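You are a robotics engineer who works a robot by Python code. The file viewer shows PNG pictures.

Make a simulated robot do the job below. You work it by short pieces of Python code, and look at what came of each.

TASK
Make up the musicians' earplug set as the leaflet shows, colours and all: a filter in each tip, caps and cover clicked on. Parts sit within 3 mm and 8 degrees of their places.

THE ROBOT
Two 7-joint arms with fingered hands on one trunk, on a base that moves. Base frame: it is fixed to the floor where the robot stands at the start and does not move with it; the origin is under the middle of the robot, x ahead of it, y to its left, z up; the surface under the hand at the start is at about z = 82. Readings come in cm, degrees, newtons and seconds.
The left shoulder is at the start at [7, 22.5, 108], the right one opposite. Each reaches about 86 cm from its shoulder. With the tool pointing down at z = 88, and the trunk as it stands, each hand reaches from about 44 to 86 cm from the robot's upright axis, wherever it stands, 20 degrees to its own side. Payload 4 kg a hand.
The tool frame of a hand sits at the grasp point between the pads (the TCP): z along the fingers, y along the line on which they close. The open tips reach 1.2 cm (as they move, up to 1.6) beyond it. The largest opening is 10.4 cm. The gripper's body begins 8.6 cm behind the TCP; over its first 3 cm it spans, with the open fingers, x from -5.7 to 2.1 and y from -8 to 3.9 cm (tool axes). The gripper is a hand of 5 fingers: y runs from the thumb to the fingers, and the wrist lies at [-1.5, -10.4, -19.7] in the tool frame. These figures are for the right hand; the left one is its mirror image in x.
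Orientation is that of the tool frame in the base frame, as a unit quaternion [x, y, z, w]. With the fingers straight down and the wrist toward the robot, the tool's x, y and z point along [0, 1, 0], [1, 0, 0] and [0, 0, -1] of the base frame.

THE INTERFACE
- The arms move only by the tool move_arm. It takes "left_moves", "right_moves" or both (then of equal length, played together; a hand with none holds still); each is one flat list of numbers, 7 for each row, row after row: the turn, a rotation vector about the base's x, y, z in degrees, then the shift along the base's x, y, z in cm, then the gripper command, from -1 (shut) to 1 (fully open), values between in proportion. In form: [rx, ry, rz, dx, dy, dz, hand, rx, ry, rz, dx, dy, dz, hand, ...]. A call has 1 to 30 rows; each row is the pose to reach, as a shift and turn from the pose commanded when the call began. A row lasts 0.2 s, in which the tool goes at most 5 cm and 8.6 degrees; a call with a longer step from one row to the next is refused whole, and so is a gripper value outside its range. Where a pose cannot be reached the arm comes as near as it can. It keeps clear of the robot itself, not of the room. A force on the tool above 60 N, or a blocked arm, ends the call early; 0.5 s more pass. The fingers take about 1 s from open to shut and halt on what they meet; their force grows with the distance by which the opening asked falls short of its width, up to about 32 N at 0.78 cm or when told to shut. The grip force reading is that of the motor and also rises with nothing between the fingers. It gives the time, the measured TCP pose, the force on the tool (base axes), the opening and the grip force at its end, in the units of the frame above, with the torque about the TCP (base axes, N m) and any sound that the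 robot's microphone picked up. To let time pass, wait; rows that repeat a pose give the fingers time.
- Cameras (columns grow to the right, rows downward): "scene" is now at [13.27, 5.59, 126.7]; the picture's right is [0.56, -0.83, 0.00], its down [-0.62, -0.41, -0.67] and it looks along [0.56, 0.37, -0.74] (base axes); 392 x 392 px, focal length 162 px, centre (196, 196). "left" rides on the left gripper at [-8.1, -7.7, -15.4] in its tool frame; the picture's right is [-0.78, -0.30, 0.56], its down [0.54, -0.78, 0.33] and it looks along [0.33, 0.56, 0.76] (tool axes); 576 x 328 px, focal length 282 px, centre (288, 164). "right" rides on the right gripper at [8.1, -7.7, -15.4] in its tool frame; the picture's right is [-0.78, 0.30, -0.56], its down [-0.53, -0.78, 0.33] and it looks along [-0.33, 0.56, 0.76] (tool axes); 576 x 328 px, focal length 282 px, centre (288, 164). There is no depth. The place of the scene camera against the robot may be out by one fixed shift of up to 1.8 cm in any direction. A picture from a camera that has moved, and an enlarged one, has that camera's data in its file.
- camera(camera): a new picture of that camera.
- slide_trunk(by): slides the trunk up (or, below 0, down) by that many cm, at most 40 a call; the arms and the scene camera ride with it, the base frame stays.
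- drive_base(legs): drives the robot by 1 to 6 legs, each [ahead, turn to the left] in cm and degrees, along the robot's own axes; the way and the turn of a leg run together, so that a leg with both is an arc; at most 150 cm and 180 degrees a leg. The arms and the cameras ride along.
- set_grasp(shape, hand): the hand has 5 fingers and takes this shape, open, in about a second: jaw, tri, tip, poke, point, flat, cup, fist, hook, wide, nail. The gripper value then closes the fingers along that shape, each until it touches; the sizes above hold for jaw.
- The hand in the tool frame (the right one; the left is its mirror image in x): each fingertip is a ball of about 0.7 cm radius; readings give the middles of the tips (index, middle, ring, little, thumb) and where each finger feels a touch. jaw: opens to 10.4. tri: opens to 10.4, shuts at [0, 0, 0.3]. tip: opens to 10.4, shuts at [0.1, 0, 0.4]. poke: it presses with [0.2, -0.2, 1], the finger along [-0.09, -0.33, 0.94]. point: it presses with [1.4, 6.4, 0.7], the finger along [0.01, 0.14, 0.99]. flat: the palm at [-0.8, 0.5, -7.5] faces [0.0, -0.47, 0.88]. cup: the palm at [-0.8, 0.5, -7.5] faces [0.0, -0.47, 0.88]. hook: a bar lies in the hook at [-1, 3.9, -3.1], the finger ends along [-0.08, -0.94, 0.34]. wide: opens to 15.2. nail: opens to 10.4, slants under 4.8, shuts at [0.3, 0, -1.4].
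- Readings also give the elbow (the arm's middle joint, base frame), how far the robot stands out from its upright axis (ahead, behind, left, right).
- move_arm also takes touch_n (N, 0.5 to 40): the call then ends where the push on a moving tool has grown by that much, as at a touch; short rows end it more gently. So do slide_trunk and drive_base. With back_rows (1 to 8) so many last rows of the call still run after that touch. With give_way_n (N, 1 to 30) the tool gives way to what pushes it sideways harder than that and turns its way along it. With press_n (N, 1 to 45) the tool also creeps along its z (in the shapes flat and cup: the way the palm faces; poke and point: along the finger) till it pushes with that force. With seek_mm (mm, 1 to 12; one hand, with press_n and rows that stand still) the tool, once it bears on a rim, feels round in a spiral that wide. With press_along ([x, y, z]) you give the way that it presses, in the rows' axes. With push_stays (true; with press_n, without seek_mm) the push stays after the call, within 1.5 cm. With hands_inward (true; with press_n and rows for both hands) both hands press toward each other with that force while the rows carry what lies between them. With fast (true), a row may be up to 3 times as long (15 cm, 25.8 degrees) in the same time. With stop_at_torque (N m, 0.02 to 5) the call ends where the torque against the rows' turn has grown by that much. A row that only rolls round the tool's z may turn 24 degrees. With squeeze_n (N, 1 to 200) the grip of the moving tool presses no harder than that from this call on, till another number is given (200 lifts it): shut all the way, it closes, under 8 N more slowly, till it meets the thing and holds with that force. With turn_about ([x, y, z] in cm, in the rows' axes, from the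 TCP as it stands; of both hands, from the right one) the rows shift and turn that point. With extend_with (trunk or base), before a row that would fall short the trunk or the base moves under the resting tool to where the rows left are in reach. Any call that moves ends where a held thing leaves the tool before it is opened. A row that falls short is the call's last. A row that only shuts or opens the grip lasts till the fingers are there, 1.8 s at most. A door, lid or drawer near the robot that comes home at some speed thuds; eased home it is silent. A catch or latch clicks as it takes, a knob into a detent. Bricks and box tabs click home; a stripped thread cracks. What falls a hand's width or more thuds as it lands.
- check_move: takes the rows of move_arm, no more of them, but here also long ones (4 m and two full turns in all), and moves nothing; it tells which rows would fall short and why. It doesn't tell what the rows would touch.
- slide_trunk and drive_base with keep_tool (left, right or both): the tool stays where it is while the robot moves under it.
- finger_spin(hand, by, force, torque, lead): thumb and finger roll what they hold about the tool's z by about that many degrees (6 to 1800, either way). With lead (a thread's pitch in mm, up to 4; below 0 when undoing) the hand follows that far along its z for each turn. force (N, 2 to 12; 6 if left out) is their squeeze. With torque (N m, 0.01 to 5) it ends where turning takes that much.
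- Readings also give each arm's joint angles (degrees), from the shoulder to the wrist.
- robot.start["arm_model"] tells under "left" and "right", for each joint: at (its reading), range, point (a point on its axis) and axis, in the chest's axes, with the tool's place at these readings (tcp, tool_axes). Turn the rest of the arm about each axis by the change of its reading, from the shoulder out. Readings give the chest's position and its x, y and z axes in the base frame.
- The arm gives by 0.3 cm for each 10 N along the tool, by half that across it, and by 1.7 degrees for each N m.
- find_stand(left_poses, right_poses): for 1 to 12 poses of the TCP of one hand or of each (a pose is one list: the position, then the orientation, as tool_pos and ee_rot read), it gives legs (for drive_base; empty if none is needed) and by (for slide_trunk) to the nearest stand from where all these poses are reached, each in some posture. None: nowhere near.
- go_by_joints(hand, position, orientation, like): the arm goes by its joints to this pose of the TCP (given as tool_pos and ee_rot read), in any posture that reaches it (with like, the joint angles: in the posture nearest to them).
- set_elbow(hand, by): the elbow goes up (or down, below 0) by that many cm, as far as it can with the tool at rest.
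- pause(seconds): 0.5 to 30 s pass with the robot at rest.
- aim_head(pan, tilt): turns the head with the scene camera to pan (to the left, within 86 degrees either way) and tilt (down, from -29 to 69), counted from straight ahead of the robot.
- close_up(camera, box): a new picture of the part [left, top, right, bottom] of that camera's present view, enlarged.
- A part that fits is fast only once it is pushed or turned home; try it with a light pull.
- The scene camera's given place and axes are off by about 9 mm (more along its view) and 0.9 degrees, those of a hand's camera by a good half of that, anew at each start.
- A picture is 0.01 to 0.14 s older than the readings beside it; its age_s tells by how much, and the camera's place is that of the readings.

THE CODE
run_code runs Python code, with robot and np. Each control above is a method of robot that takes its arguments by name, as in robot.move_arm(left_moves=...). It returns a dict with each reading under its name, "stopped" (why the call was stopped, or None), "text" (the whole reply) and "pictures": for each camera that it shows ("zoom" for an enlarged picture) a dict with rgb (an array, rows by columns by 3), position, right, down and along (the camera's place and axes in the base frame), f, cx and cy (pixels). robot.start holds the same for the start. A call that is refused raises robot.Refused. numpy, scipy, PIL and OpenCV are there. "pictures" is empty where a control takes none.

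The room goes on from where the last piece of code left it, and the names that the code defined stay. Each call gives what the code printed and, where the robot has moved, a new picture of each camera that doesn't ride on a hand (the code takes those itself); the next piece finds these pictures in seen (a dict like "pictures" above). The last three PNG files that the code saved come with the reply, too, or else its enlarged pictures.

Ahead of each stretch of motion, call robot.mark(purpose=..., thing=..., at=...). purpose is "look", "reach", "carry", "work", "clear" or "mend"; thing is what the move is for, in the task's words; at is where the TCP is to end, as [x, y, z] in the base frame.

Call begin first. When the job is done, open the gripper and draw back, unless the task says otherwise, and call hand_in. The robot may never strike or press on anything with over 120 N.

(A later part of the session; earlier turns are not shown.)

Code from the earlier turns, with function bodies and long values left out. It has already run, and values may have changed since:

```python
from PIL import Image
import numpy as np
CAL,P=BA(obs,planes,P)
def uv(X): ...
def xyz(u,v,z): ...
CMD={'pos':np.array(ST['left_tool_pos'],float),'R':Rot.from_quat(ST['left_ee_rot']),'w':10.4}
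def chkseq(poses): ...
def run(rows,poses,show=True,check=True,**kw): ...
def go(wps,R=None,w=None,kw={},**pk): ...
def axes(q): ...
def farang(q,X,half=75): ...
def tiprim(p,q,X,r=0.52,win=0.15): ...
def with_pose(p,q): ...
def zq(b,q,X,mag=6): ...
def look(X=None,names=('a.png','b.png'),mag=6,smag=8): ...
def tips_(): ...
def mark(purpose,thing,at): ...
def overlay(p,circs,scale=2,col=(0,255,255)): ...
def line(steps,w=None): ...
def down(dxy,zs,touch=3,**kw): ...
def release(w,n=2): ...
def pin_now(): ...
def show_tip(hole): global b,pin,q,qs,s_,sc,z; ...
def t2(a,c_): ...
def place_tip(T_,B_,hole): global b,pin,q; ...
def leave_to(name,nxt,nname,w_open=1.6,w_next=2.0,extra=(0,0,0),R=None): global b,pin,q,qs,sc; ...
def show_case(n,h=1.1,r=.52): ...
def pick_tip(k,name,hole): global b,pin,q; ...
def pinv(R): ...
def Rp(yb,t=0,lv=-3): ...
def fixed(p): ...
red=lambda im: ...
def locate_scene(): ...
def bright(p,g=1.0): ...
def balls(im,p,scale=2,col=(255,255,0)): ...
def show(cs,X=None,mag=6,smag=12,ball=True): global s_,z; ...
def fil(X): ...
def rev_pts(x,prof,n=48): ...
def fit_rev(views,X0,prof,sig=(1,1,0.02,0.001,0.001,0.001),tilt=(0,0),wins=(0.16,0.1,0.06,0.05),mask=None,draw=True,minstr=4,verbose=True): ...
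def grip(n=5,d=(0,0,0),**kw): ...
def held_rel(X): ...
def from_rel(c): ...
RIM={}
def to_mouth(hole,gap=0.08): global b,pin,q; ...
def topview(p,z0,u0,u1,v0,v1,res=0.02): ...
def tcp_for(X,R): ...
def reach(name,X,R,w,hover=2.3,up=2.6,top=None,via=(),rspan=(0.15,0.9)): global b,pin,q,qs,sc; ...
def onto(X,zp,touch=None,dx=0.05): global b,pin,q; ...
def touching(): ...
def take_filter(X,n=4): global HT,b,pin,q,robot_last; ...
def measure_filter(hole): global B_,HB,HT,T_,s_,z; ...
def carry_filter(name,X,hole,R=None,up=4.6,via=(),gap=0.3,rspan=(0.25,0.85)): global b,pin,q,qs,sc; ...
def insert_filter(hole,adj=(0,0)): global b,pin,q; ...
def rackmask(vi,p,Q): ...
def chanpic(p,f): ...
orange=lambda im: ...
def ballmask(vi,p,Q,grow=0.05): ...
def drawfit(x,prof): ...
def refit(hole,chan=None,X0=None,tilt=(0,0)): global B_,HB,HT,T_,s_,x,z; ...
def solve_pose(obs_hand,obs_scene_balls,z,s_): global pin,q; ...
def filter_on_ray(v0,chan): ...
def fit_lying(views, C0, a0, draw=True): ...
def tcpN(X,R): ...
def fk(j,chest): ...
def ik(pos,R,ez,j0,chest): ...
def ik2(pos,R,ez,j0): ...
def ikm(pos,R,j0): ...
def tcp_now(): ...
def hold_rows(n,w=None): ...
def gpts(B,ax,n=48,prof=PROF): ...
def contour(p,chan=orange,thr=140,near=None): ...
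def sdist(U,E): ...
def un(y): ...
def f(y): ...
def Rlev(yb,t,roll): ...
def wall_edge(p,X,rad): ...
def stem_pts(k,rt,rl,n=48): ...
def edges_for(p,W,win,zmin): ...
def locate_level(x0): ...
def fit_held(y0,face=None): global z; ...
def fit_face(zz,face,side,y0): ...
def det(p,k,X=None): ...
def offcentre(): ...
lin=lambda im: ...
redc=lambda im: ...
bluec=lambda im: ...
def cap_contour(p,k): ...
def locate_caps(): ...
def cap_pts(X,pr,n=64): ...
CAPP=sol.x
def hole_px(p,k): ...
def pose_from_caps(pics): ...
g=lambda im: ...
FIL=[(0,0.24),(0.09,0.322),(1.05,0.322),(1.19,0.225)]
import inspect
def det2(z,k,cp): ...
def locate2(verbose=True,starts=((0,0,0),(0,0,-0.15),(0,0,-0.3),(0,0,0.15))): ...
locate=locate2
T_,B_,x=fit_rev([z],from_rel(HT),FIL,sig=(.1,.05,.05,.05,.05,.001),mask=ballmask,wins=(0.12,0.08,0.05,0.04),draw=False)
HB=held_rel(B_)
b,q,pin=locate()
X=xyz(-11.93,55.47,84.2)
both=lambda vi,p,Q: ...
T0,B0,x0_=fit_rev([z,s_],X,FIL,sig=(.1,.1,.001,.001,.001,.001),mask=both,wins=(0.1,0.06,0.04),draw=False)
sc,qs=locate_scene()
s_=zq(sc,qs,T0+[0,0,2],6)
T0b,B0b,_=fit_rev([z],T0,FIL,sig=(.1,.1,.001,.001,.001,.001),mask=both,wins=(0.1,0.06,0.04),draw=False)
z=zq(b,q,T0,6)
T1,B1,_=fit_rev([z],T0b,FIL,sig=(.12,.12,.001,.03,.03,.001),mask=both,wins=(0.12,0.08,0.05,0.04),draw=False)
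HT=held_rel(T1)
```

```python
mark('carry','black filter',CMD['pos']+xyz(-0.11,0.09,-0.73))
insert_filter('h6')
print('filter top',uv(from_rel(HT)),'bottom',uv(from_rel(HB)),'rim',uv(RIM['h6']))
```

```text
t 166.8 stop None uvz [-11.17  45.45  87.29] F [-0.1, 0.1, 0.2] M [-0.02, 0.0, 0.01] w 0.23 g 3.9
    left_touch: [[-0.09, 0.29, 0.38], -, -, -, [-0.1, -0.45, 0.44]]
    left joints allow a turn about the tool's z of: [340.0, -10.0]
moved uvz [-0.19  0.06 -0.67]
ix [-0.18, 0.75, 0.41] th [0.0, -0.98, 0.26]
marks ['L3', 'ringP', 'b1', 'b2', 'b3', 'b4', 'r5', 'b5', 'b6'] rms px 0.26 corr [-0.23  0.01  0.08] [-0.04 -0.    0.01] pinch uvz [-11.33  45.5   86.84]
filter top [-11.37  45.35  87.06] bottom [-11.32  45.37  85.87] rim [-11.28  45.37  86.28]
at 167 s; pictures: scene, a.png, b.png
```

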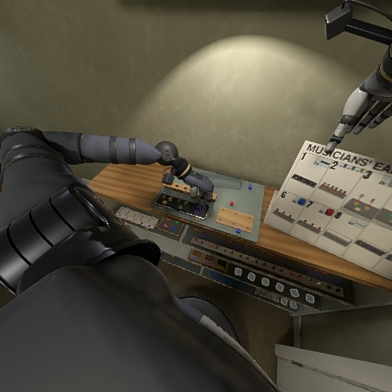

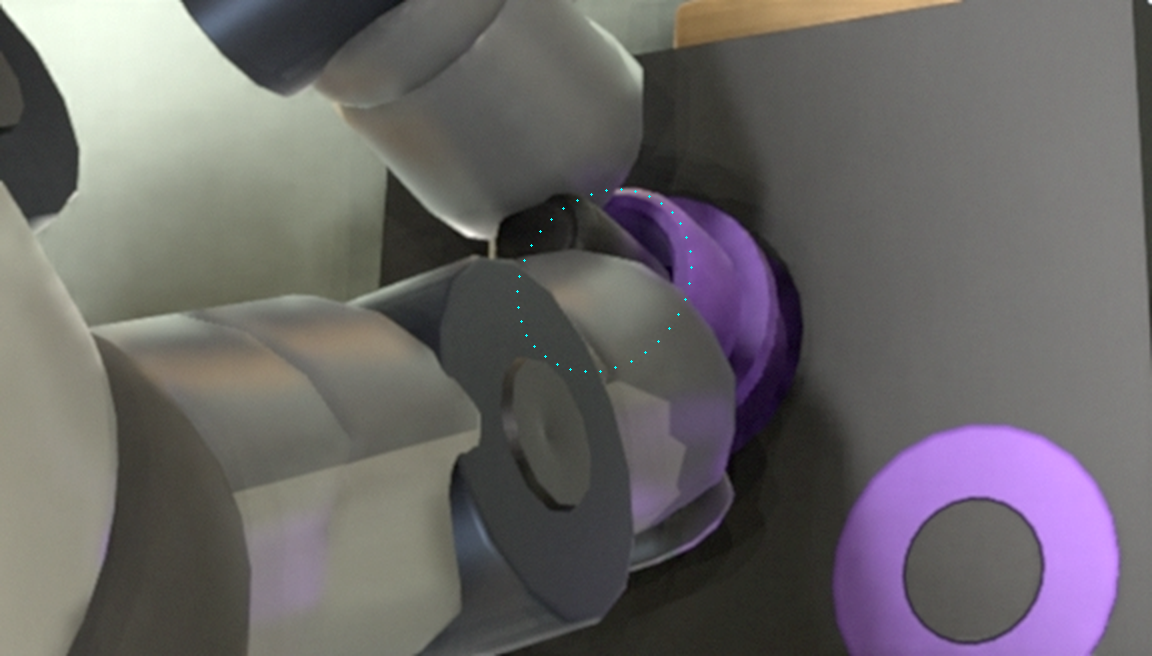

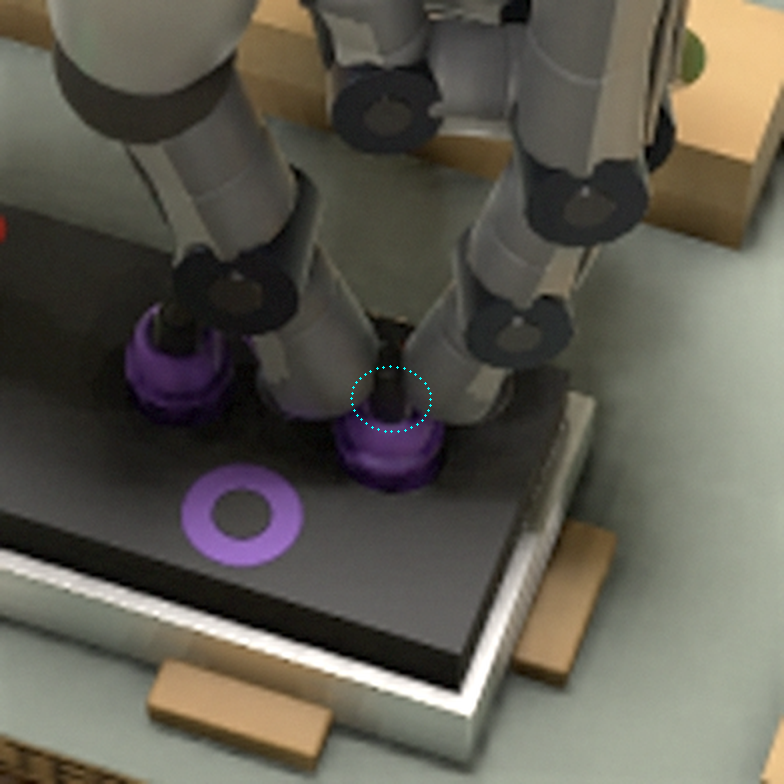

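```python
mark('clear','black filter',CMD['pos'])
robot_last=release(1.25)
b,q,pin=locate(); sc,qs=locate_scene()
z=zq(b,q,pin-[0,0,0.7],6)
Image.fromarray(overlay(bright(z),[(RIM['h6']+[0,0,0.42],0.3),(RIM['h6'],0.5)])).save('a.png')
print(CAPP, FIL); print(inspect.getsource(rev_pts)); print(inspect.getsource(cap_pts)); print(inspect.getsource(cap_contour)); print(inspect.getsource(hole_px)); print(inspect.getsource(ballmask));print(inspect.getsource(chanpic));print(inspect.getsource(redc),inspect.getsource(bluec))
P['capBfront']=xyz(3.25,42.3,84.31)
s_=zq(sc,qs,xyz(1,50,84),6)
Image.fromarray(overlay(bright(s_),[(P[k],0.78) for k in P if k.startswith('cap')])).save('b.png')
print(robot_last['text'])
```

```text
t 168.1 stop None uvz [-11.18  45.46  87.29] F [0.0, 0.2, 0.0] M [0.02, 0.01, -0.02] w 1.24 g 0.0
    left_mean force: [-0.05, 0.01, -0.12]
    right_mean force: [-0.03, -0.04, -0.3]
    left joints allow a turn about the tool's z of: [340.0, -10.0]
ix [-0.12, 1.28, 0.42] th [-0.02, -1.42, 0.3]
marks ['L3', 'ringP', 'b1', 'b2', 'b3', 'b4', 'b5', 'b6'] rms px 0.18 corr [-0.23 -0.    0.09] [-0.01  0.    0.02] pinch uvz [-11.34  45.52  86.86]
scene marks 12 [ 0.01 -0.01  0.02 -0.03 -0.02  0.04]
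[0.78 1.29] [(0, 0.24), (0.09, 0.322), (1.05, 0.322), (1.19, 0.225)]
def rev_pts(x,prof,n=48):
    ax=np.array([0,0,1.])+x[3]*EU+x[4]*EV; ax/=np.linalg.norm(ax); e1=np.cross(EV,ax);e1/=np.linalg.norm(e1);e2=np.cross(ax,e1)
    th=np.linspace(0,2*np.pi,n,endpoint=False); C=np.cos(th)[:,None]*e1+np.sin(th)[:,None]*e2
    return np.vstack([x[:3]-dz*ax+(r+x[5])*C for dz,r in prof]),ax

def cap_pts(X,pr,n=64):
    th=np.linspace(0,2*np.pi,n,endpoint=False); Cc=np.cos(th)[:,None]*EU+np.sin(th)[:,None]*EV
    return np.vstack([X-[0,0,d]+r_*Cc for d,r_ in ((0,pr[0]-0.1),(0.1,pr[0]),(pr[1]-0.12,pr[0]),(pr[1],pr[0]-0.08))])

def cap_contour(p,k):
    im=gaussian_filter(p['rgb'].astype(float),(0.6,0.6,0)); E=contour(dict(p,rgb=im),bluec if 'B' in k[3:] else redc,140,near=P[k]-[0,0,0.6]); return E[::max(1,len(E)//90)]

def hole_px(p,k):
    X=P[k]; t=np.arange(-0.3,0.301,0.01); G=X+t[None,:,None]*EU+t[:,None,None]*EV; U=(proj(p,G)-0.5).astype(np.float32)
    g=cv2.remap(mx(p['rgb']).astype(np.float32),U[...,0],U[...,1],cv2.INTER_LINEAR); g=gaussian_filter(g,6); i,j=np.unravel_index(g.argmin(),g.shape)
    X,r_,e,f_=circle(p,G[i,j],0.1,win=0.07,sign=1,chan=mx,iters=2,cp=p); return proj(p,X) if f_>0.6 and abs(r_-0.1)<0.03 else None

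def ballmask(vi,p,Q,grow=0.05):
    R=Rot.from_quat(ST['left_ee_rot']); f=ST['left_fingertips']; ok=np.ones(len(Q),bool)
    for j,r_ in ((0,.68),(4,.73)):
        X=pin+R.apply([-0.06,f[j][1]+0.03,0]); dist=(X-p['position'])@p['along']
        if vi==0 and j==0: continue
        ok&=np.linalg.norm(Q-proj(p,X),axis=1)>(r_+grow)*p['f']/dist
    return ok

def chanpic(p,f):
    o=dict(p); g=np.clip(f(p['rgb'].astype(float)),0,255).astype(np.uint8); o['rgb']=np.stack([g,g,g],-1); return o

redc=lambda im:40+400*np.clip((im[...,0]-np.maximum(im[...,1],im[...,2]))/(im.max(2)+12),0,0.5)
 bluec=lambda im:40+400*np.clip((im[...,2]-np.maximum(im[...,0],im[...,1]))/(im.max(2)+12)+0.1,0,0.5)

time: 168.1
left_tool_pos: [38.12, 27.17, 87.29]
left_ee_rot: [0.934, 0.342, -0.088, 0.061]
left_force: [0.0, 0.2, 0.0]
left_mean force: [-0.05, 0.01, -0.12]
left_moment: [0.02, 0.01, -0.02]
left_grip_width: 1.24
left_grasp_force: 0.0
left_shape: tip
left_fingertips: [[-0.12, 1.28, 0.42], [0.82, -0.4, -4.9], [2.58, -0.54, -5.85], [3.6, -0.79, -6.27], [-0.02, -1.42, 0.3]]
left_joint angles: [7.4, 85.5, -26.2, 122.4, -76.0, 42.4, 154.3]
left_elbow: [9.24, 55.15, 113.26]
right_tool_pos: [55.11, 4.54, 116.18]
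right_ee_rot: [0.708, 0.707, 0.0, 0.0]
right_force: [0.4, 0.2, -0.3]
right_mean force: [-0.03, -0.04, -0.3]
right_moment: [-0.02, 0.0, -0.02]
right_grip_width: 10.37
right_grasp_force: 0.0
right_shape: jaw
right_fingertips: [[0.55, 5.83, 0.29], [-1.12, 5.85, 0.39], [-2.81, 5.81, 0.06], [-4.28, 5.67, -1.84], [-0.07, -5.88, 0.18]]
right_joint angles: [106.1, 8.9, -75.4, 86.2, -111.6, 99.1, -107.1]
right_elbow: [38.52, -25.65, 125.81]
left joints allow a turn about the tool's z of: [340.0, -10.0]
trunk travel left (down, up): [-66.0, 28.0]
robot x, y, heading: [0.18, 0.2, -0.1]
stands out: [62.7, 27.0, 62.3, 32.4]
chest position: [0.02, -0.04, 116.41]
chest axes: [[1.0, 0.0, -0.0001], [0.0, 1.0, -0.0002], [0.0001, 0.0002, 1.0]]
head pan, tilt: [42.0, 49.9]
at 168 s; pictures: scene, a.png, b.png
```

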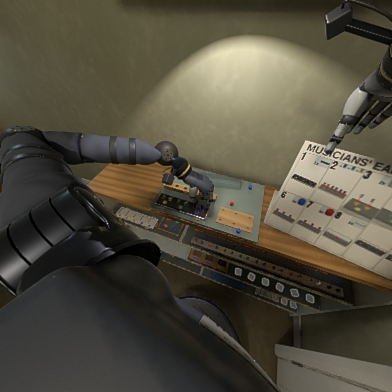

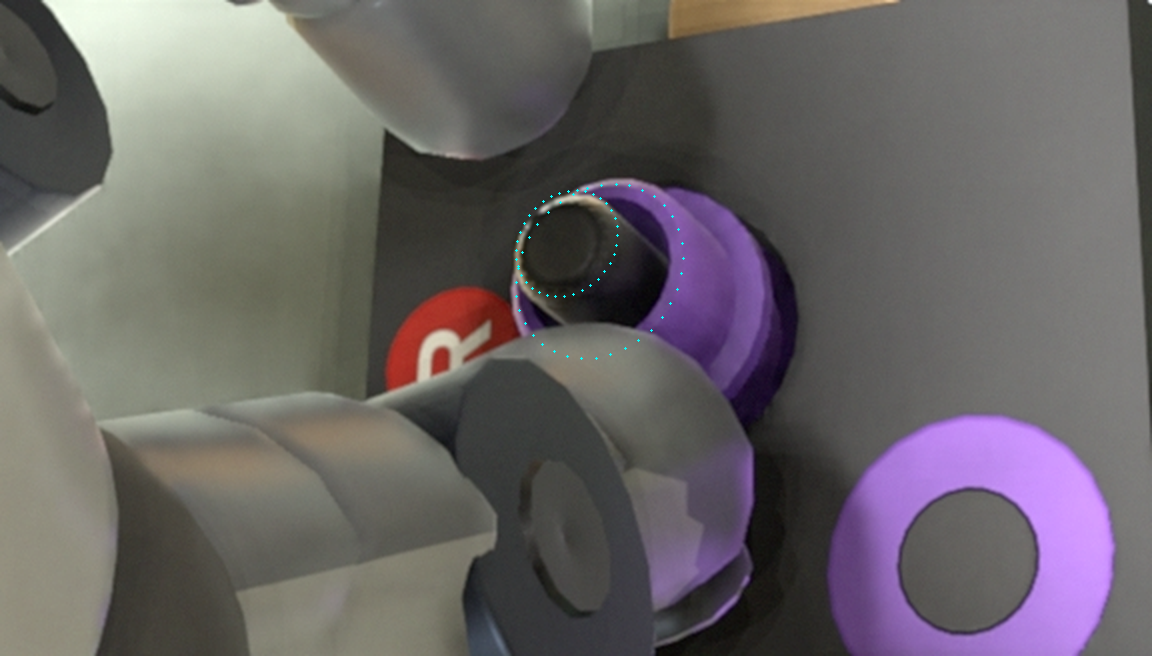

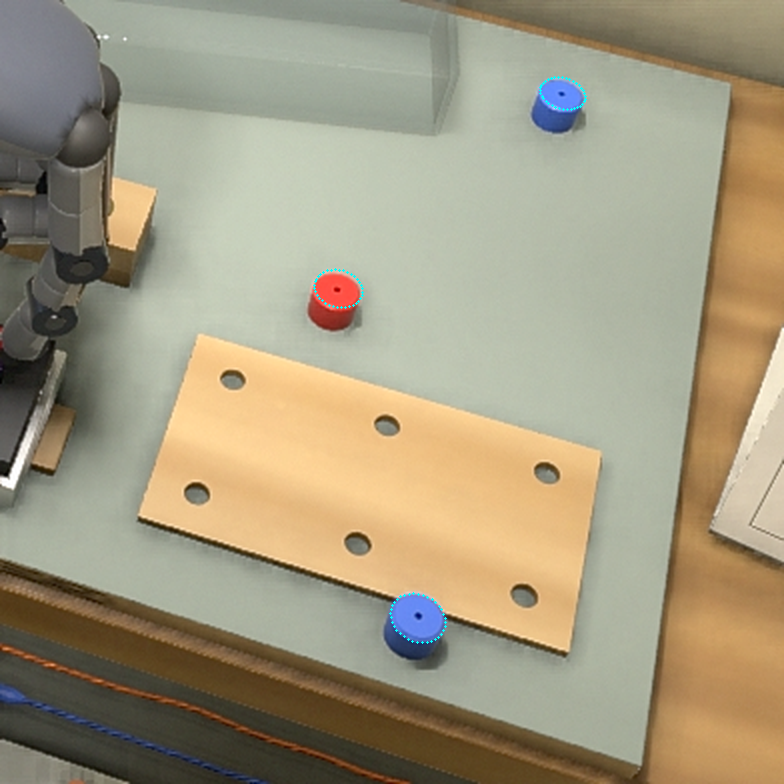

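```python
CAP=[(0,0.68),(0.1,0.78),(1.17,0.78),(1.29,0.70)]
s_=zq(sc,qs,P['capBfront'],14)
T0,B0,x_=fit_rev([chanpic(s_,bluec)],P['capBfront'],CAP,sig=(.2,.2,.001,.001,.001,.02),wins=(0.2,0.12,0.08),draw=False,minstr=8); P['capBfront']=T0
def tp(X,R,dz=0): return (tcp_for(np.array(X)+[0,0,dz],R),R)
def at(k,z): X=np.array(P[k]).copy(); X[2]=z; return X
c=CMD['pos']
for ya,tb in ((-50,0),(-35,0),(-50,10)):
    RA=Rp(-88,tb); RB=Rp(ya,tb); RC=Rp(-88,22); RD=Rp(ya,22); RE=Rp(-48,28)
    seq=[(c+[0,0,2.5],CMD['R']),tp(at('capBfront',88),RA),tp(at('capBfront',84),RA),tp(at('capBfront',89),RA),tp(at('h5',89),RB),tp(at('h5',86.5),RB),tp(at('h5',89),RB),
     tp(at('capBright',89),RC),tp(at('capBright',84),RC),tp(at('capBright',89),RC),tp(at('h3',89),RD),tp(at('h3',86.5),RD),tp(at('h3',89),RD)]
    print(ya,tb,chkseq(seq))
```

```text
top [ 3.26 42.35 84.31] bottom [ 3.26 42.35 83.02] tilt deg [-0.  0.] dr 0.017 inliers 70 of 70
-50 0 left hand would fall short: row 11, 12, 13 (row 11: joint 4 at its end (1 is at the shoulder); short by 3.9 cm and 5.0 degrees; the last pose is in reach with the trunk moved by 5.0 cm; with extend_with the robot looks for a place from which the rows are in reach)

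-35 0 left hand would fall short: row 11, 12, 13 (row 11: joint 4 at its end (1 is at the shoulder); short by 6.1 cm and 11.0 degrees; the last pose is in reach with the trunk moved by 10.0 cm; with extend_with the robot looks for a place from which the rows are in reach)

-50 10 left hand would fall short: row 5, 7, 11, 12, 13 (row 5: joint 4 at its end (1 is at the shoulder); short by 3.5 cm and 8.0 degrees; the last pose is in reach with the trunk moved by 5.0 cm; with extend_with the robot looks for a place from which the rows are in reach)
at 168 s; pictures: scene, 1576_zoom.png
```

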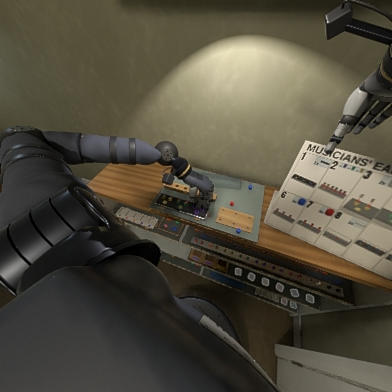

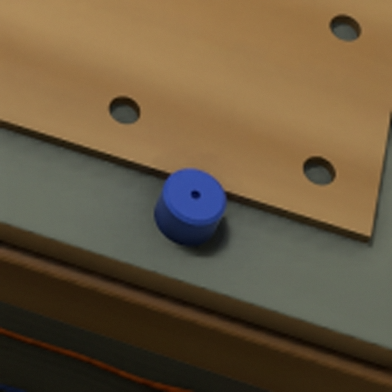

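```python
def leg(k,R,z): return [tp(at(k,89),R),tp(at(k,z),R),tp(at(k,89),R)]
def leg2(k,R,z): return [tp(at(k,89),R),tp(at(k,z),R)]
for name,y3,t3 in (('a',-65,15),('b',-120,15),('c',-60,12),('d',-115,18)):
    seq=[(c+[0,0,2.5],CMD['R'])]+leg2('capBfront',Rp(-88,0),84)+leg2('h5',Rp(-55,0),86.5)+leg2('capBright',Rp(-88,t3),84)+leg2('h3',Rp(y3,t3),86.5)+leg2('capBfar',Rp(-28,0),84)+leg2('h1',Rp(-45,0),86.5)+leg2('capRnear',Rp(-10,0),84)+leg2('h2',Rp(-45,0),86.5)+leg2('capRfar',Rp(-10,0),84)+leg2('h4',Rp(-45,0),86.5)+leg2('capRmid',Rp(-60,0),84)+leg2('h6',Rp(-50,0),86.5)
    try: print(name,chkseq(seq))
    except Exception as e: print(name,e)
```

```text
a every row is in reach

b every row is in reach

c every row is in reach

d every row is in reach
at 168 s; pictures: scene
```

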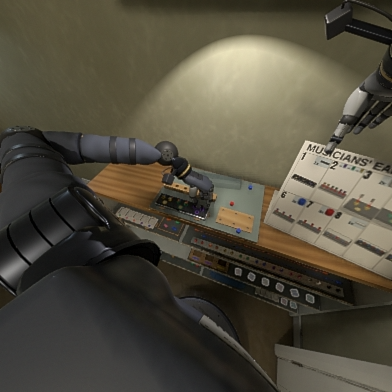

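```python
def capfit(X0,col,sig=(.15,.15,.001,.001,.001,.015),use_scene=True,draw=True,tilt=(0,0),wins=(0.2,0.12,0.07,0.05),mask=None):
    global z,s_
    z=zq(b,q,np.array(X0)-[0,0,0.6],5); s_=zq(sc,qs,np.array(X0)-[0,0,0.6],14)
    ch=bluec if col=='B' else redc
    vs=[chanpic(p,ch) for p in ((z,s_) if use_scene else (z,))]
    T,B,x=fit_rev(vs,X0,CAP,sig=sig,tilt=tilt,mask=mask or ballmask,wins=wins,minstr=8,draw=False)
    if draw: drawfit(x,CAP)
    return T,B,x
reach('blue cap',at('capBfront',83.98),Rp(-88,0),2.4,up=2.0,hover=2.2,top=CMD['pos'][2]+2.0)
T0,B0,x_=capfit(P['capBfront'],'B')
```

```text
t 170.6 stop None uvz [ 3.49 42.25 86.58] F [0.3, -0.2, -0.5] M [-0.01, 0.02, 0.0] w 2.27 g 0.0
    left joints allow a turn about the tool's z of: [350.0, -40.0]
ix [0.02, 1.77, 0.43] th [-0.07, -1.96, 0.31]
marks ['b2', 'b5', 'b6'] rms px 0.34 corr [-0.08 -0.13 -0.  ] [ 0.01  0.01 -0.03] pinch uvz [ 3.36 42.42 86.18]
scene marks 11 [-0.06 -0.    0.    0.07 -0.01 -0.16]
top [ 3.22 42.33 84.31] bottom [ 3.22 42.33 83.02] tilt deg [ 0. -0.] dr 0.017 inliers 126 of 128
at 171 s; pictures: scene, a.png, b.png
```

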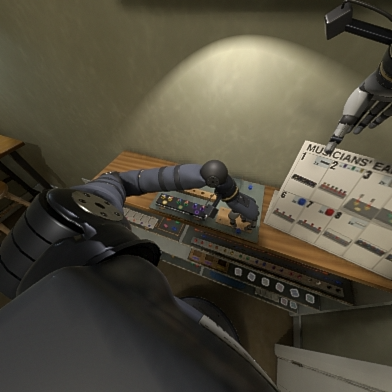

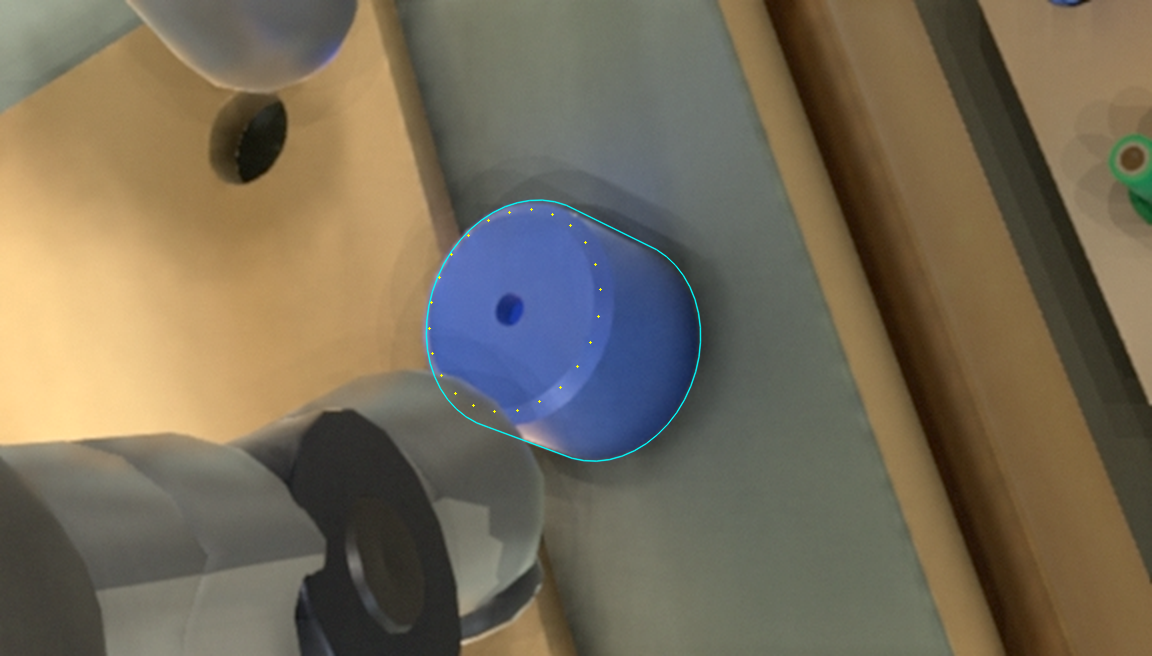

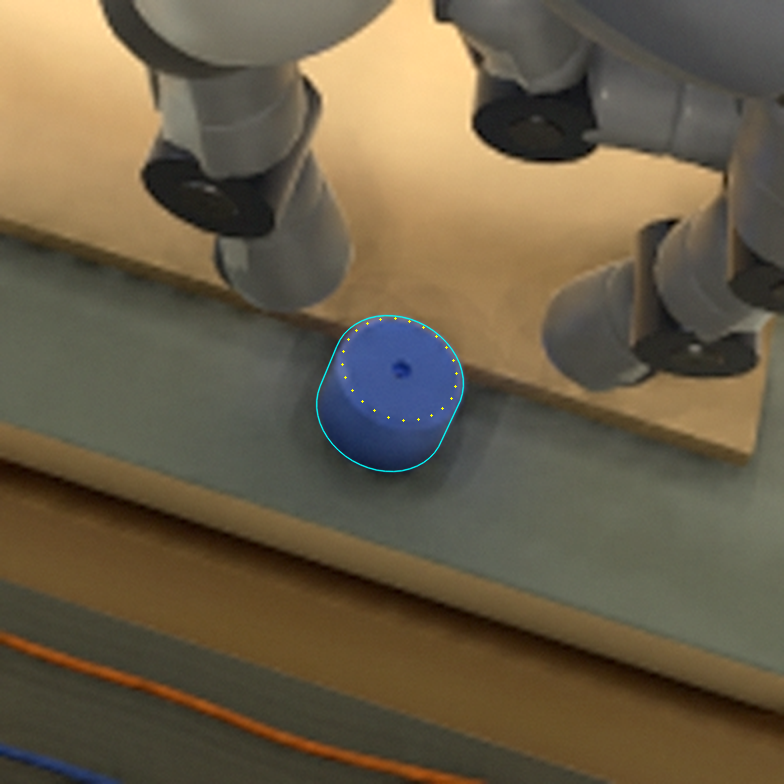

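```python
CAP=[(0,0.69),(0.1,0.795),(1.17,0.795),(1.29,0.72)]
e=onto(T0,83.99,touch=3,dx=0.04)
sc,qs=locate_scene()
T0b,_,_=capfit(T0,'B',use_scene=False)
print('pin - cap (tool)',CMD['R'].inv().apply(pin-T0b))
```

```text
t 171.9 stop None uvz [ 3.28 42.17 84.39] F [-0.7, -0.4, 1.3] M [0.0, 0.02, 0.01] w 2.27 g 0.0
    left joints allow a turn about the tool's z of: [350.0, -40.0]
marks ['b6'] rms px 0.02 corr [-0.06  0.03 -0.03] [0.01 0.   0.  ] pinch uvz [ 3.16 42.4  83.96]
left to go, tool axes [-0.03  0.06 -0.03]
scene marks 6 [ 0.   -0.01  0.01 -0.01 -0.02  0.01]
top [ 3.22 42.33 84.31] bottom [ 3.22 42.33 83.02] tilt deg [ 0. -0.] dr 0.002 inliers 54 of 66
pin - cap (tool) [ 0.07 -0.07  0.35]
at 172 s; pictures: scene, a.png, b.png
```

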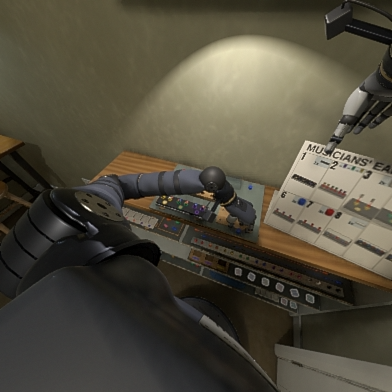

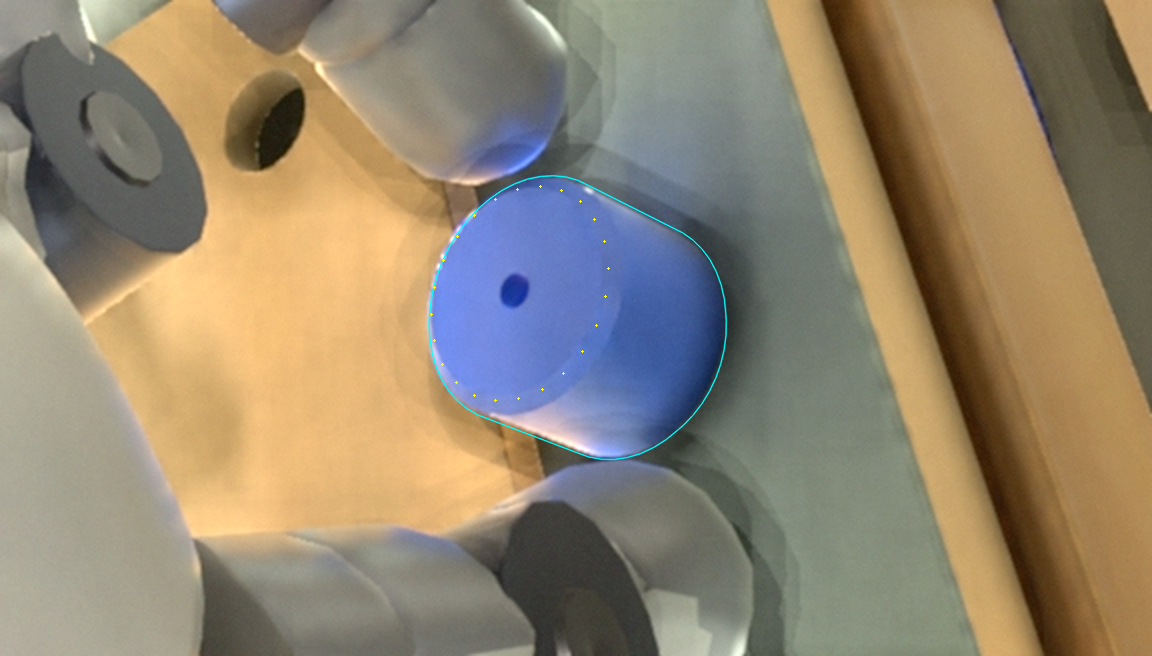

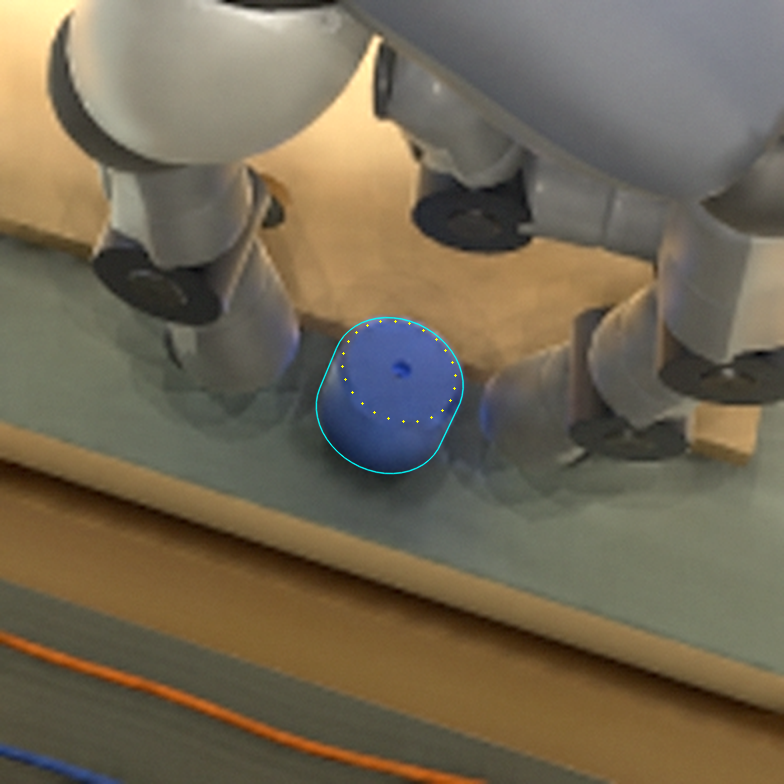

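```python
def take_cap(X,col,n=6):
    global b,q,pin,HT,robot_last,sc,qs
    robot_last=grip(n); assert touching(); offcentre()
    b,q,pin=locate(False)
    T,B,x=capfit(X,col,sig=(.15,.15,.01,.02,.02,.001),use_scene=False); HT=held_rel(T); print('pin - cap (tool)',CMD['R'].inv().apply(pin-T)); return T
def carry_cap(name,X,hole,R,up=4.8,via=(),gap=0.15,rspan=(0.25,0.85),h=None):
    global b,q,pin,sc,qs,robot_last
    tcp=pin-pinv(CMD['R']); rel=CMD['R'].inv().apply(np.array(X)-tcp); off=CMD['pos']-tcp
    t=RIM[hole]+[0,0,0.42+gap+1.29]-R.apply(rel)+off
    mark('carry',name,t); c=CMD['pos'].copy(); h=t[2]+1.0 if h is None else h
    robot_last=go([np.array([c[0],c[1],max(h,c[2]+up)])]+list(via)+[np.array([t[0],t[1],h+0.3]),t],R=R,step=3,smooth=1.0,rspan=rspan); tips_(); offcentre()
    b,q,pin=locate(); sc,qs=locate_scene()
T1=take_cap(T0b,'B')
```

```text
t 173.2 stop None uvz [ 3.29 42.19 84.42] F [-0.2, -0.4, -0.1] M [0.01, -0.02, -0.04] w 1.13 g 6.3
    left_mean force: [-0.03, 0.05, 0.13]
    left_touch: [[-0.06, 0.77, 0.49], -, -, -, [-0.06, -0.92, 0.34]]
    right_mean force: [-0.25, 0.17, 0.28]
    left joints allow a turn about the tool's z of: [350.0, -40.0]
ix [-0.12, 1.1, 0.39] th [-0.03, -1.32, 0.27]
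touch minus tips, tool [0.01 0.03 0.09] uvz [ 0.04  0.02 -0.08]
top [ 3.03 42.32 84.31] bottom [ 3.03 42.32 83.02] tilt deg [ 0.16 -0.07] dr 0.000 inliers 38 of 48
pin - cap (tool) [0.08 0.11 0.3 ]
at 173 s; pictures: scene, a.png, b.png
```

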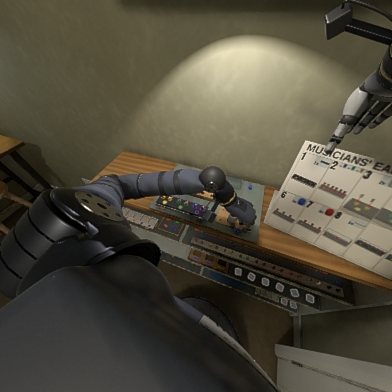

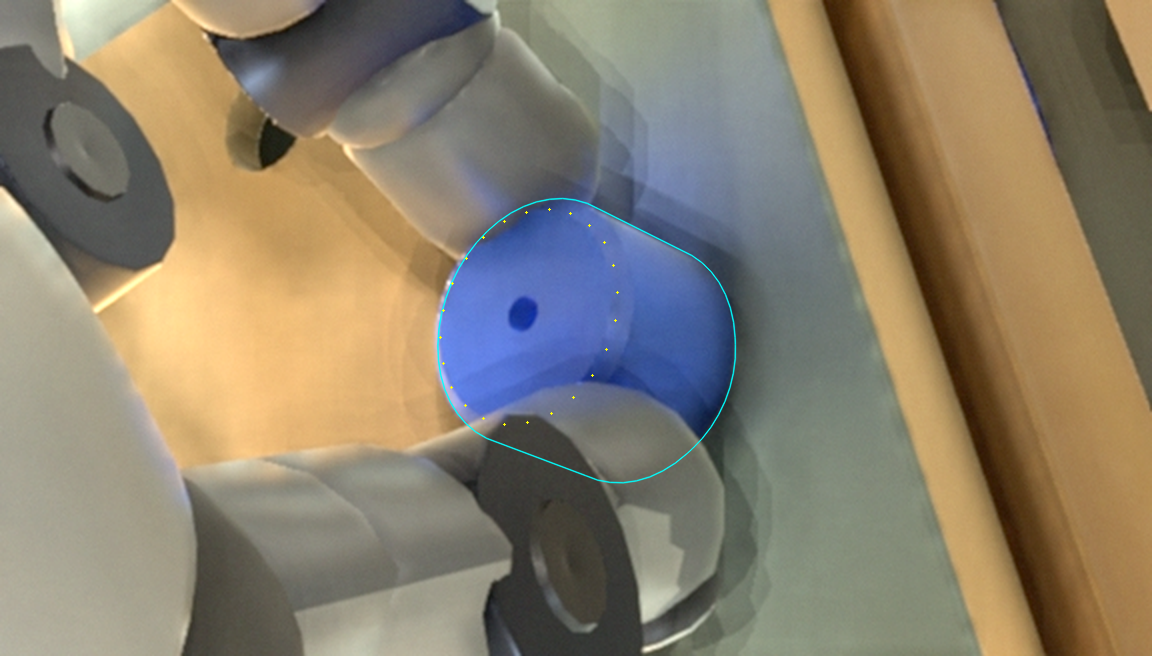

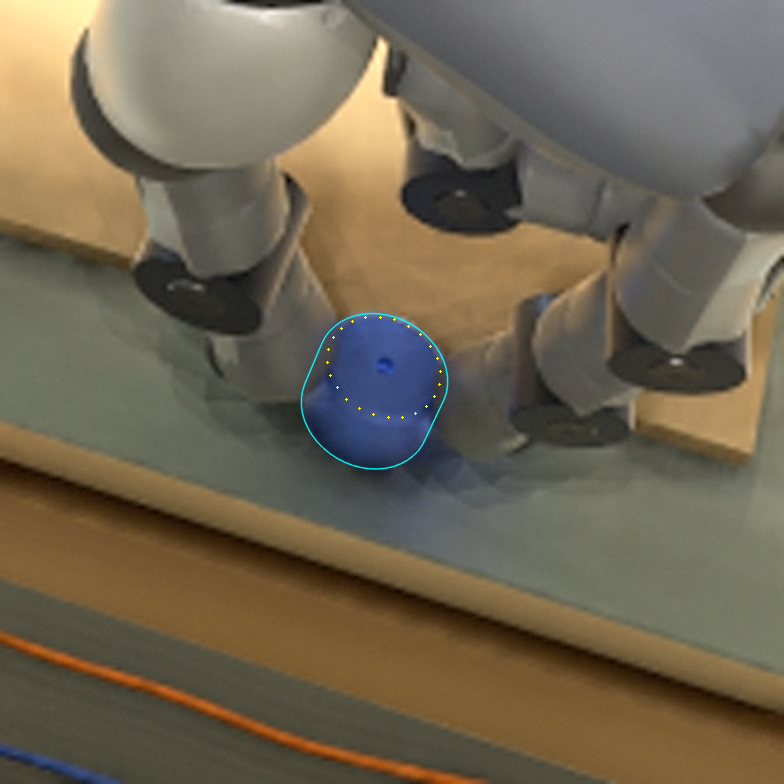

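```python
def carry_cap(name,X,hole,R,up=2.0,frac=0.4,via=(),gap=0.15,rspan=(0.2,0.85),h=None):
    global b,q,pin,sc,qs,robot_last
    tcp=pin-pinv(CMD['R']); rel=CMD['R'].inv().apply(np.array(X)-tcp); off=CMD['pos']-tcp
    t=RIM[hole]+[0,0,0.42+gap+1.29]-R.apply(rel)+off
    mark('carry',name,t); c=CMD['pos'].copy(); h=t[2]+1.2 if h is None else h
    m=c+(t-c)*frac; m[2]=h
    robot_last=go([c+[0,0,up],m]+list(via)+[np.array([t[0],t[1],h]),t],R=R,step=3,smooth=1.0,rspan=rspan); tips_(); offcentre()
    b,q,pin=locate(); sc,qs=locate_scene()
def capheld(hole,col,use_scene=True,tilt=(0,0)):
    global T_,B_,HT,HB,x_
    T_,B_,x_=capfit(from_rel(HT),col,sig=(.15,.15,.06,.08,.08,.001),use_scene=use_scene,tilt=tilt); HT=held_rel(T_); HB=held_rel(B_)
    print('bottom to rim',uv(RIM[hole]-B_),'pin - cap (tool)',CMD['R'].inv().apply(pin-T_))
carry_cap('blue cap',T1,'h5',Rp(-58,0))
capheld('h5','B')
```

```text
t 175.9 stop None uvz [-14.18  45.15  88.18] F [-0.1, 0.2, 0.4] M [0.02, 0.03, 0.03] w 1.12 g 6.3
    left_touch: [[-0.11, 0.7, 0.41], -, -, -, [0.0, -0.79, 0.33]]
    left joints allow a turn about the tool's z of: [260.0, -20.0]
ix [-0.12, 1.1, 0.39] th [-0.03, -1.32, 0.27]
touch minus tips, tool [0.02 0.06 0.04] uvz [ 0.05  0.05 -0.04]
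marks ['L2', 'R2', 'R3', 'ringG', 'ringP', 'b1', 'b2', 'r3', 'b3', 'b4', 'b5', 'b6', 'capBfar', 'capRfar'] rms px 0.24 corr [-0.01 -0.03 -0.09] [-0.12  0.02 -0.01] pinch uvz [-14.33  45.36  87.8 ]
scene marks 12 [ 0.   -0.01  0.01 -0.02 -0.02  0.02]
top [-14.37  45.23  88.12] bottom [-14.36  45.22  86.83] tilt deg [-0.34  0.38] dr 0.000 inliers 85 of 91
bottom to rim [ 0.08  0.14 -0.55] pin - cap (tool) [0.09 0.09 0.32]
at 176 s; pictures: scene, a.png, b.png
```

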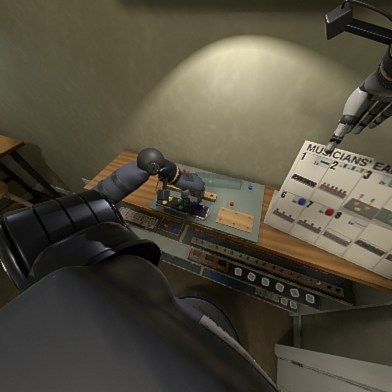

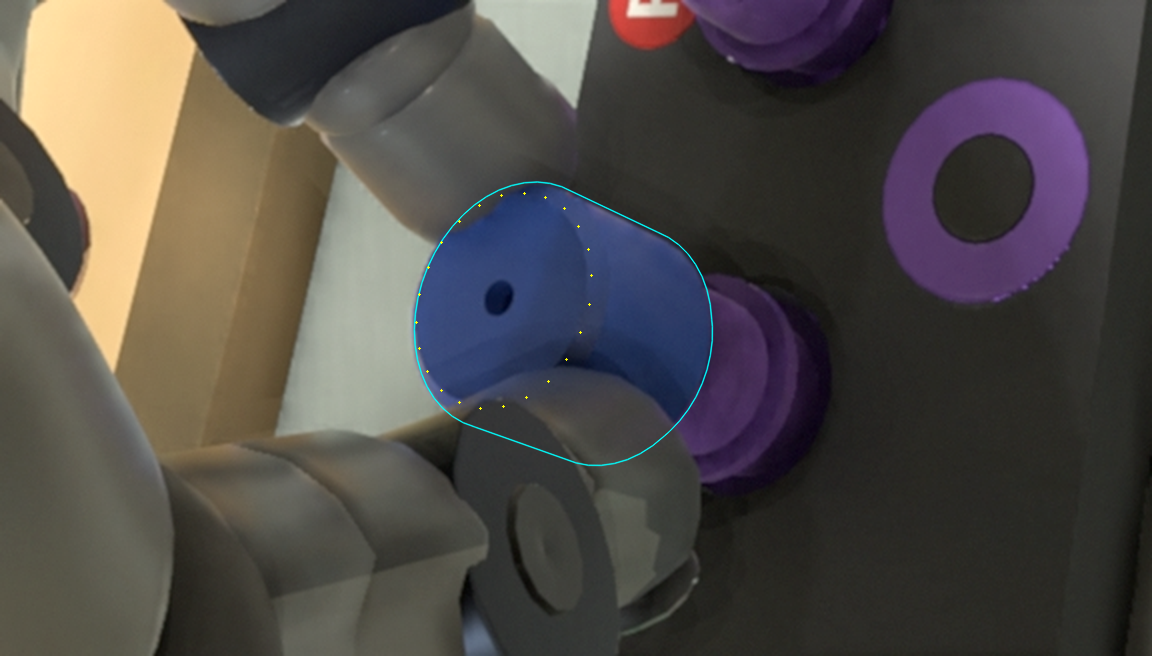

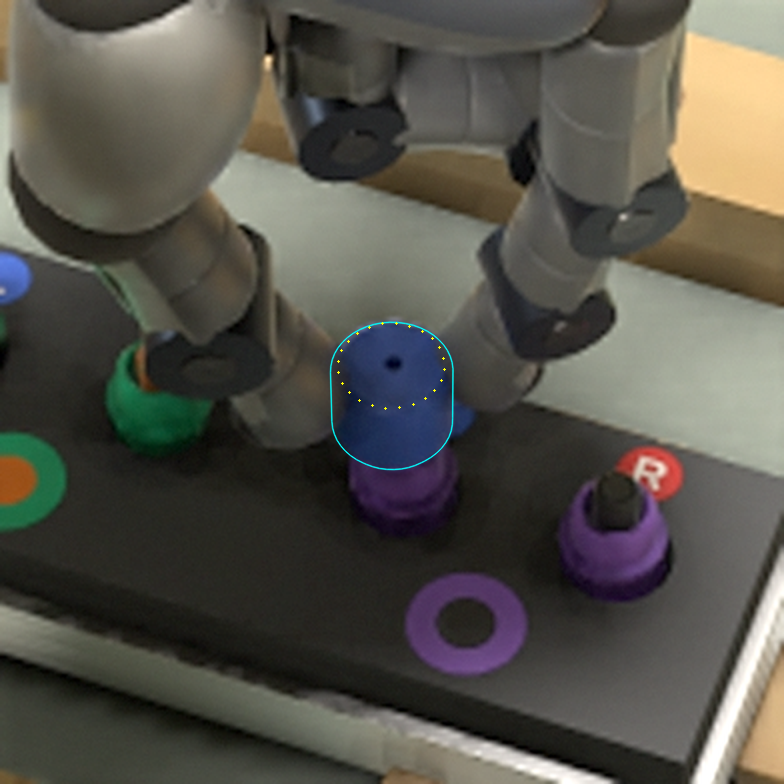

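```python
e=RIM['h5']-B_
mark('carry','blue cap',CMD['pos']+[e[0],e[1],-1.25])
robot_last=down(e,[0.12,0.35,0.58,0.78,0.96,1.12,1.26,1.38],touch=3)
b,q,pin=locate(); sc,qs=locate_scene(); capheld('h5','B')
```

```text
t 178.0 stop None uvz [-14.02  45.48  86.96] F [0.8, -0.5, 2.1] M [0.0, 0.0, 0.0] w 1.13 g 6.1
    left_touch: [[-0.06, 0.7, 0.22], -, -, -, [-0.06, -0.78, 0.21]]
    left joints allow a turn about the tool's z of: [270.0, -30.0]
    heard: snap
moved uvz [ 0.16  0.33 -1.22]
ix [-0.12, 1.1, 0.39] th [-0.03, -1.32, 0.27]
marks ['L2', 'R2', 'ringG', 'ringP', 'b1', 'b2', 'r3', 'b3', 'b4', 'b5', 'capBfar', 'capRfar'] rms px 0.22 corr [-0.06  0.    0.02] [-0.12  0.01 -0.01] pinch uvz [-14.17  45.59  86.53]
scene marks 11 [-0.01 -0.01  0.    0.   -0.02 -0.03]
top [-14.19  45.52  86.89] bottom [-14.16  45.53  85.6 ] tilt deg [-1.16 -0.09] dr 0.000 inliers 58 of 94
bottom to rim [-0.12 -0.16  0.68] pin - cap (tool) [0.05 0.03 0.36]
at 178 s; pictures: scene, a.png, b.png
```

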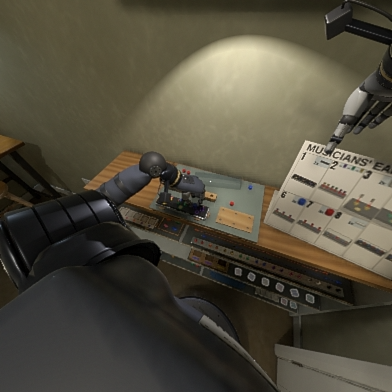

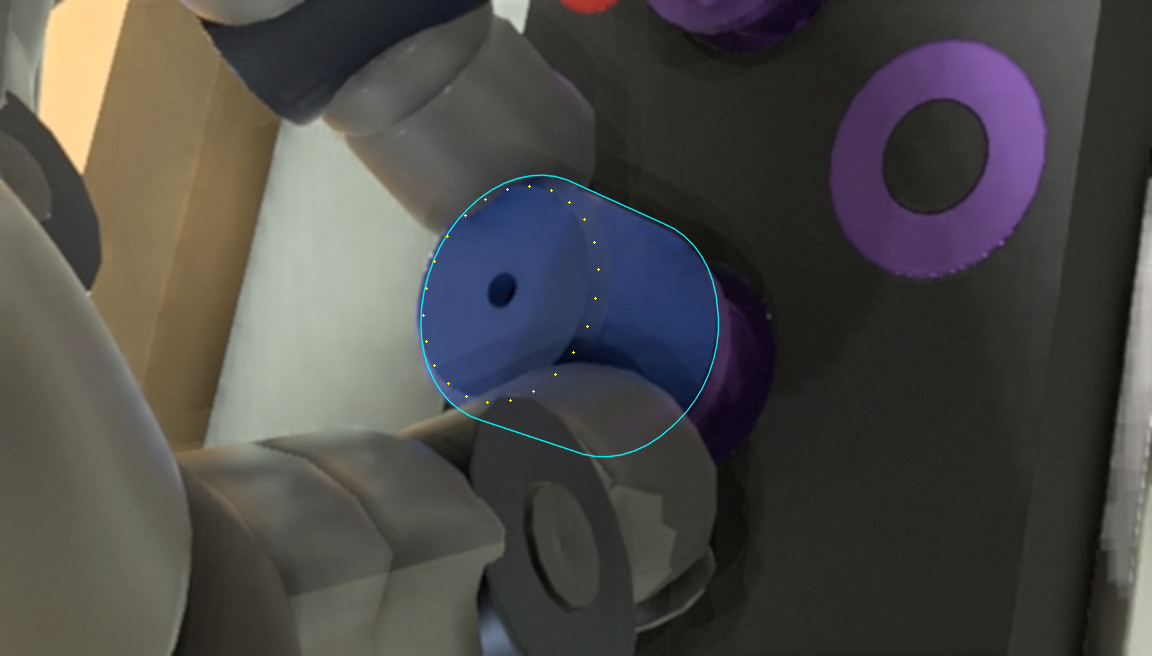

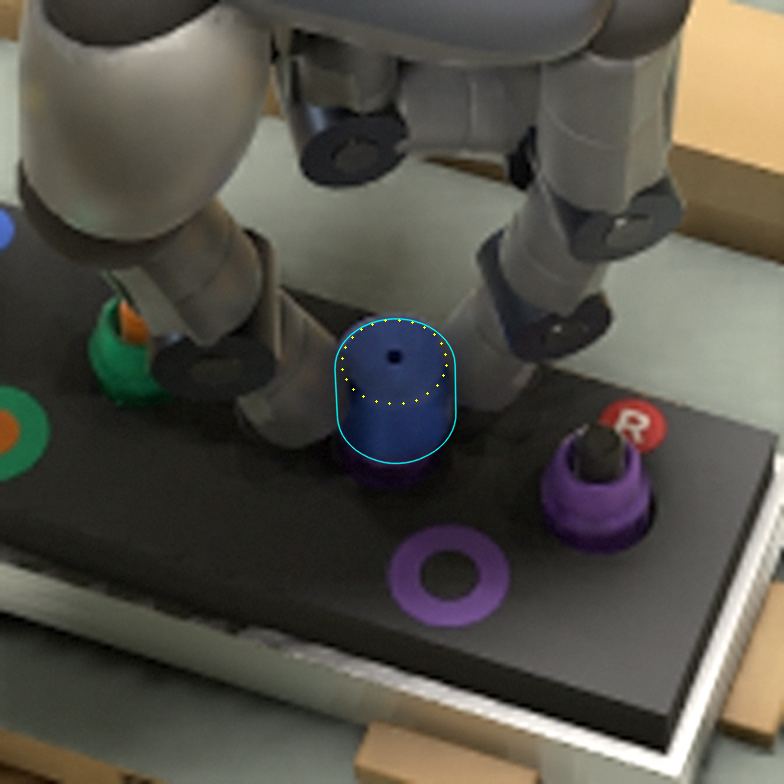

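```python
mark('work','blue cap',CMD['pos']+[0,0,0.45])
dxy=(P['h5']-T_)*[1,1,0]
z0=zq(b,q,P['h5']+[0,0,0.6],6)
robot_last=run(*line([dxy*0.7+[0,0,0.25],dxy+[0,0,0.45]]))
b,q,pin=locate(); sc,qs=locate_scene(); capheld('h5','B')
z1=zq(b,q,P['h5']+[0,0,0.6],6)
Image.fromarray(np.vstack([overlay(bright(z0),[],scale=1),overlay(bright(z1),[],scale=1)])).resize((864,984),Image.LANCZOS).save('a.png')
```

```text
t 178.6 stop None uvz [-14.22  45.4   87.21] F [0.5, -0.9, 0.8] M [-0.03, 0.01, -0.01] w 1.12 g 6.2
    left_touch: [[-0.11, 0.74, 0.3], -, -, -, [0.01, -0.85, 0.14]]
    left joints allow a turn about the tool's z of: [270.0, -30.0]
marks ['L2', 'R2', 'R3', 'ringG', 'ringP', 'b1', 'b2', 'r3', 'b3', 'b4', 'b5', 'b6', 'capBfar', 'capRfar'] rms px 0.21 corr [-0.11  0.14 -0.11] [-0.04  0.07  0.03] pinch uvz [-14.28  45.49  86.81]
scene marks 11 [ 0.   -0.01  0.01 -0.02 -0.02  0.02]
top [-14.3   45.39  87.18] bottom [-14.27  45.37  85.89] tilt deg [-1.16  0.86] dr 0.000 inliers 87 of 94
bottom to rim [-0.   -0.01  0.39] pin - cap (tool) [0.07 0.05 0.37]
at 179 s; pictures: scene, b.png, a.png
```

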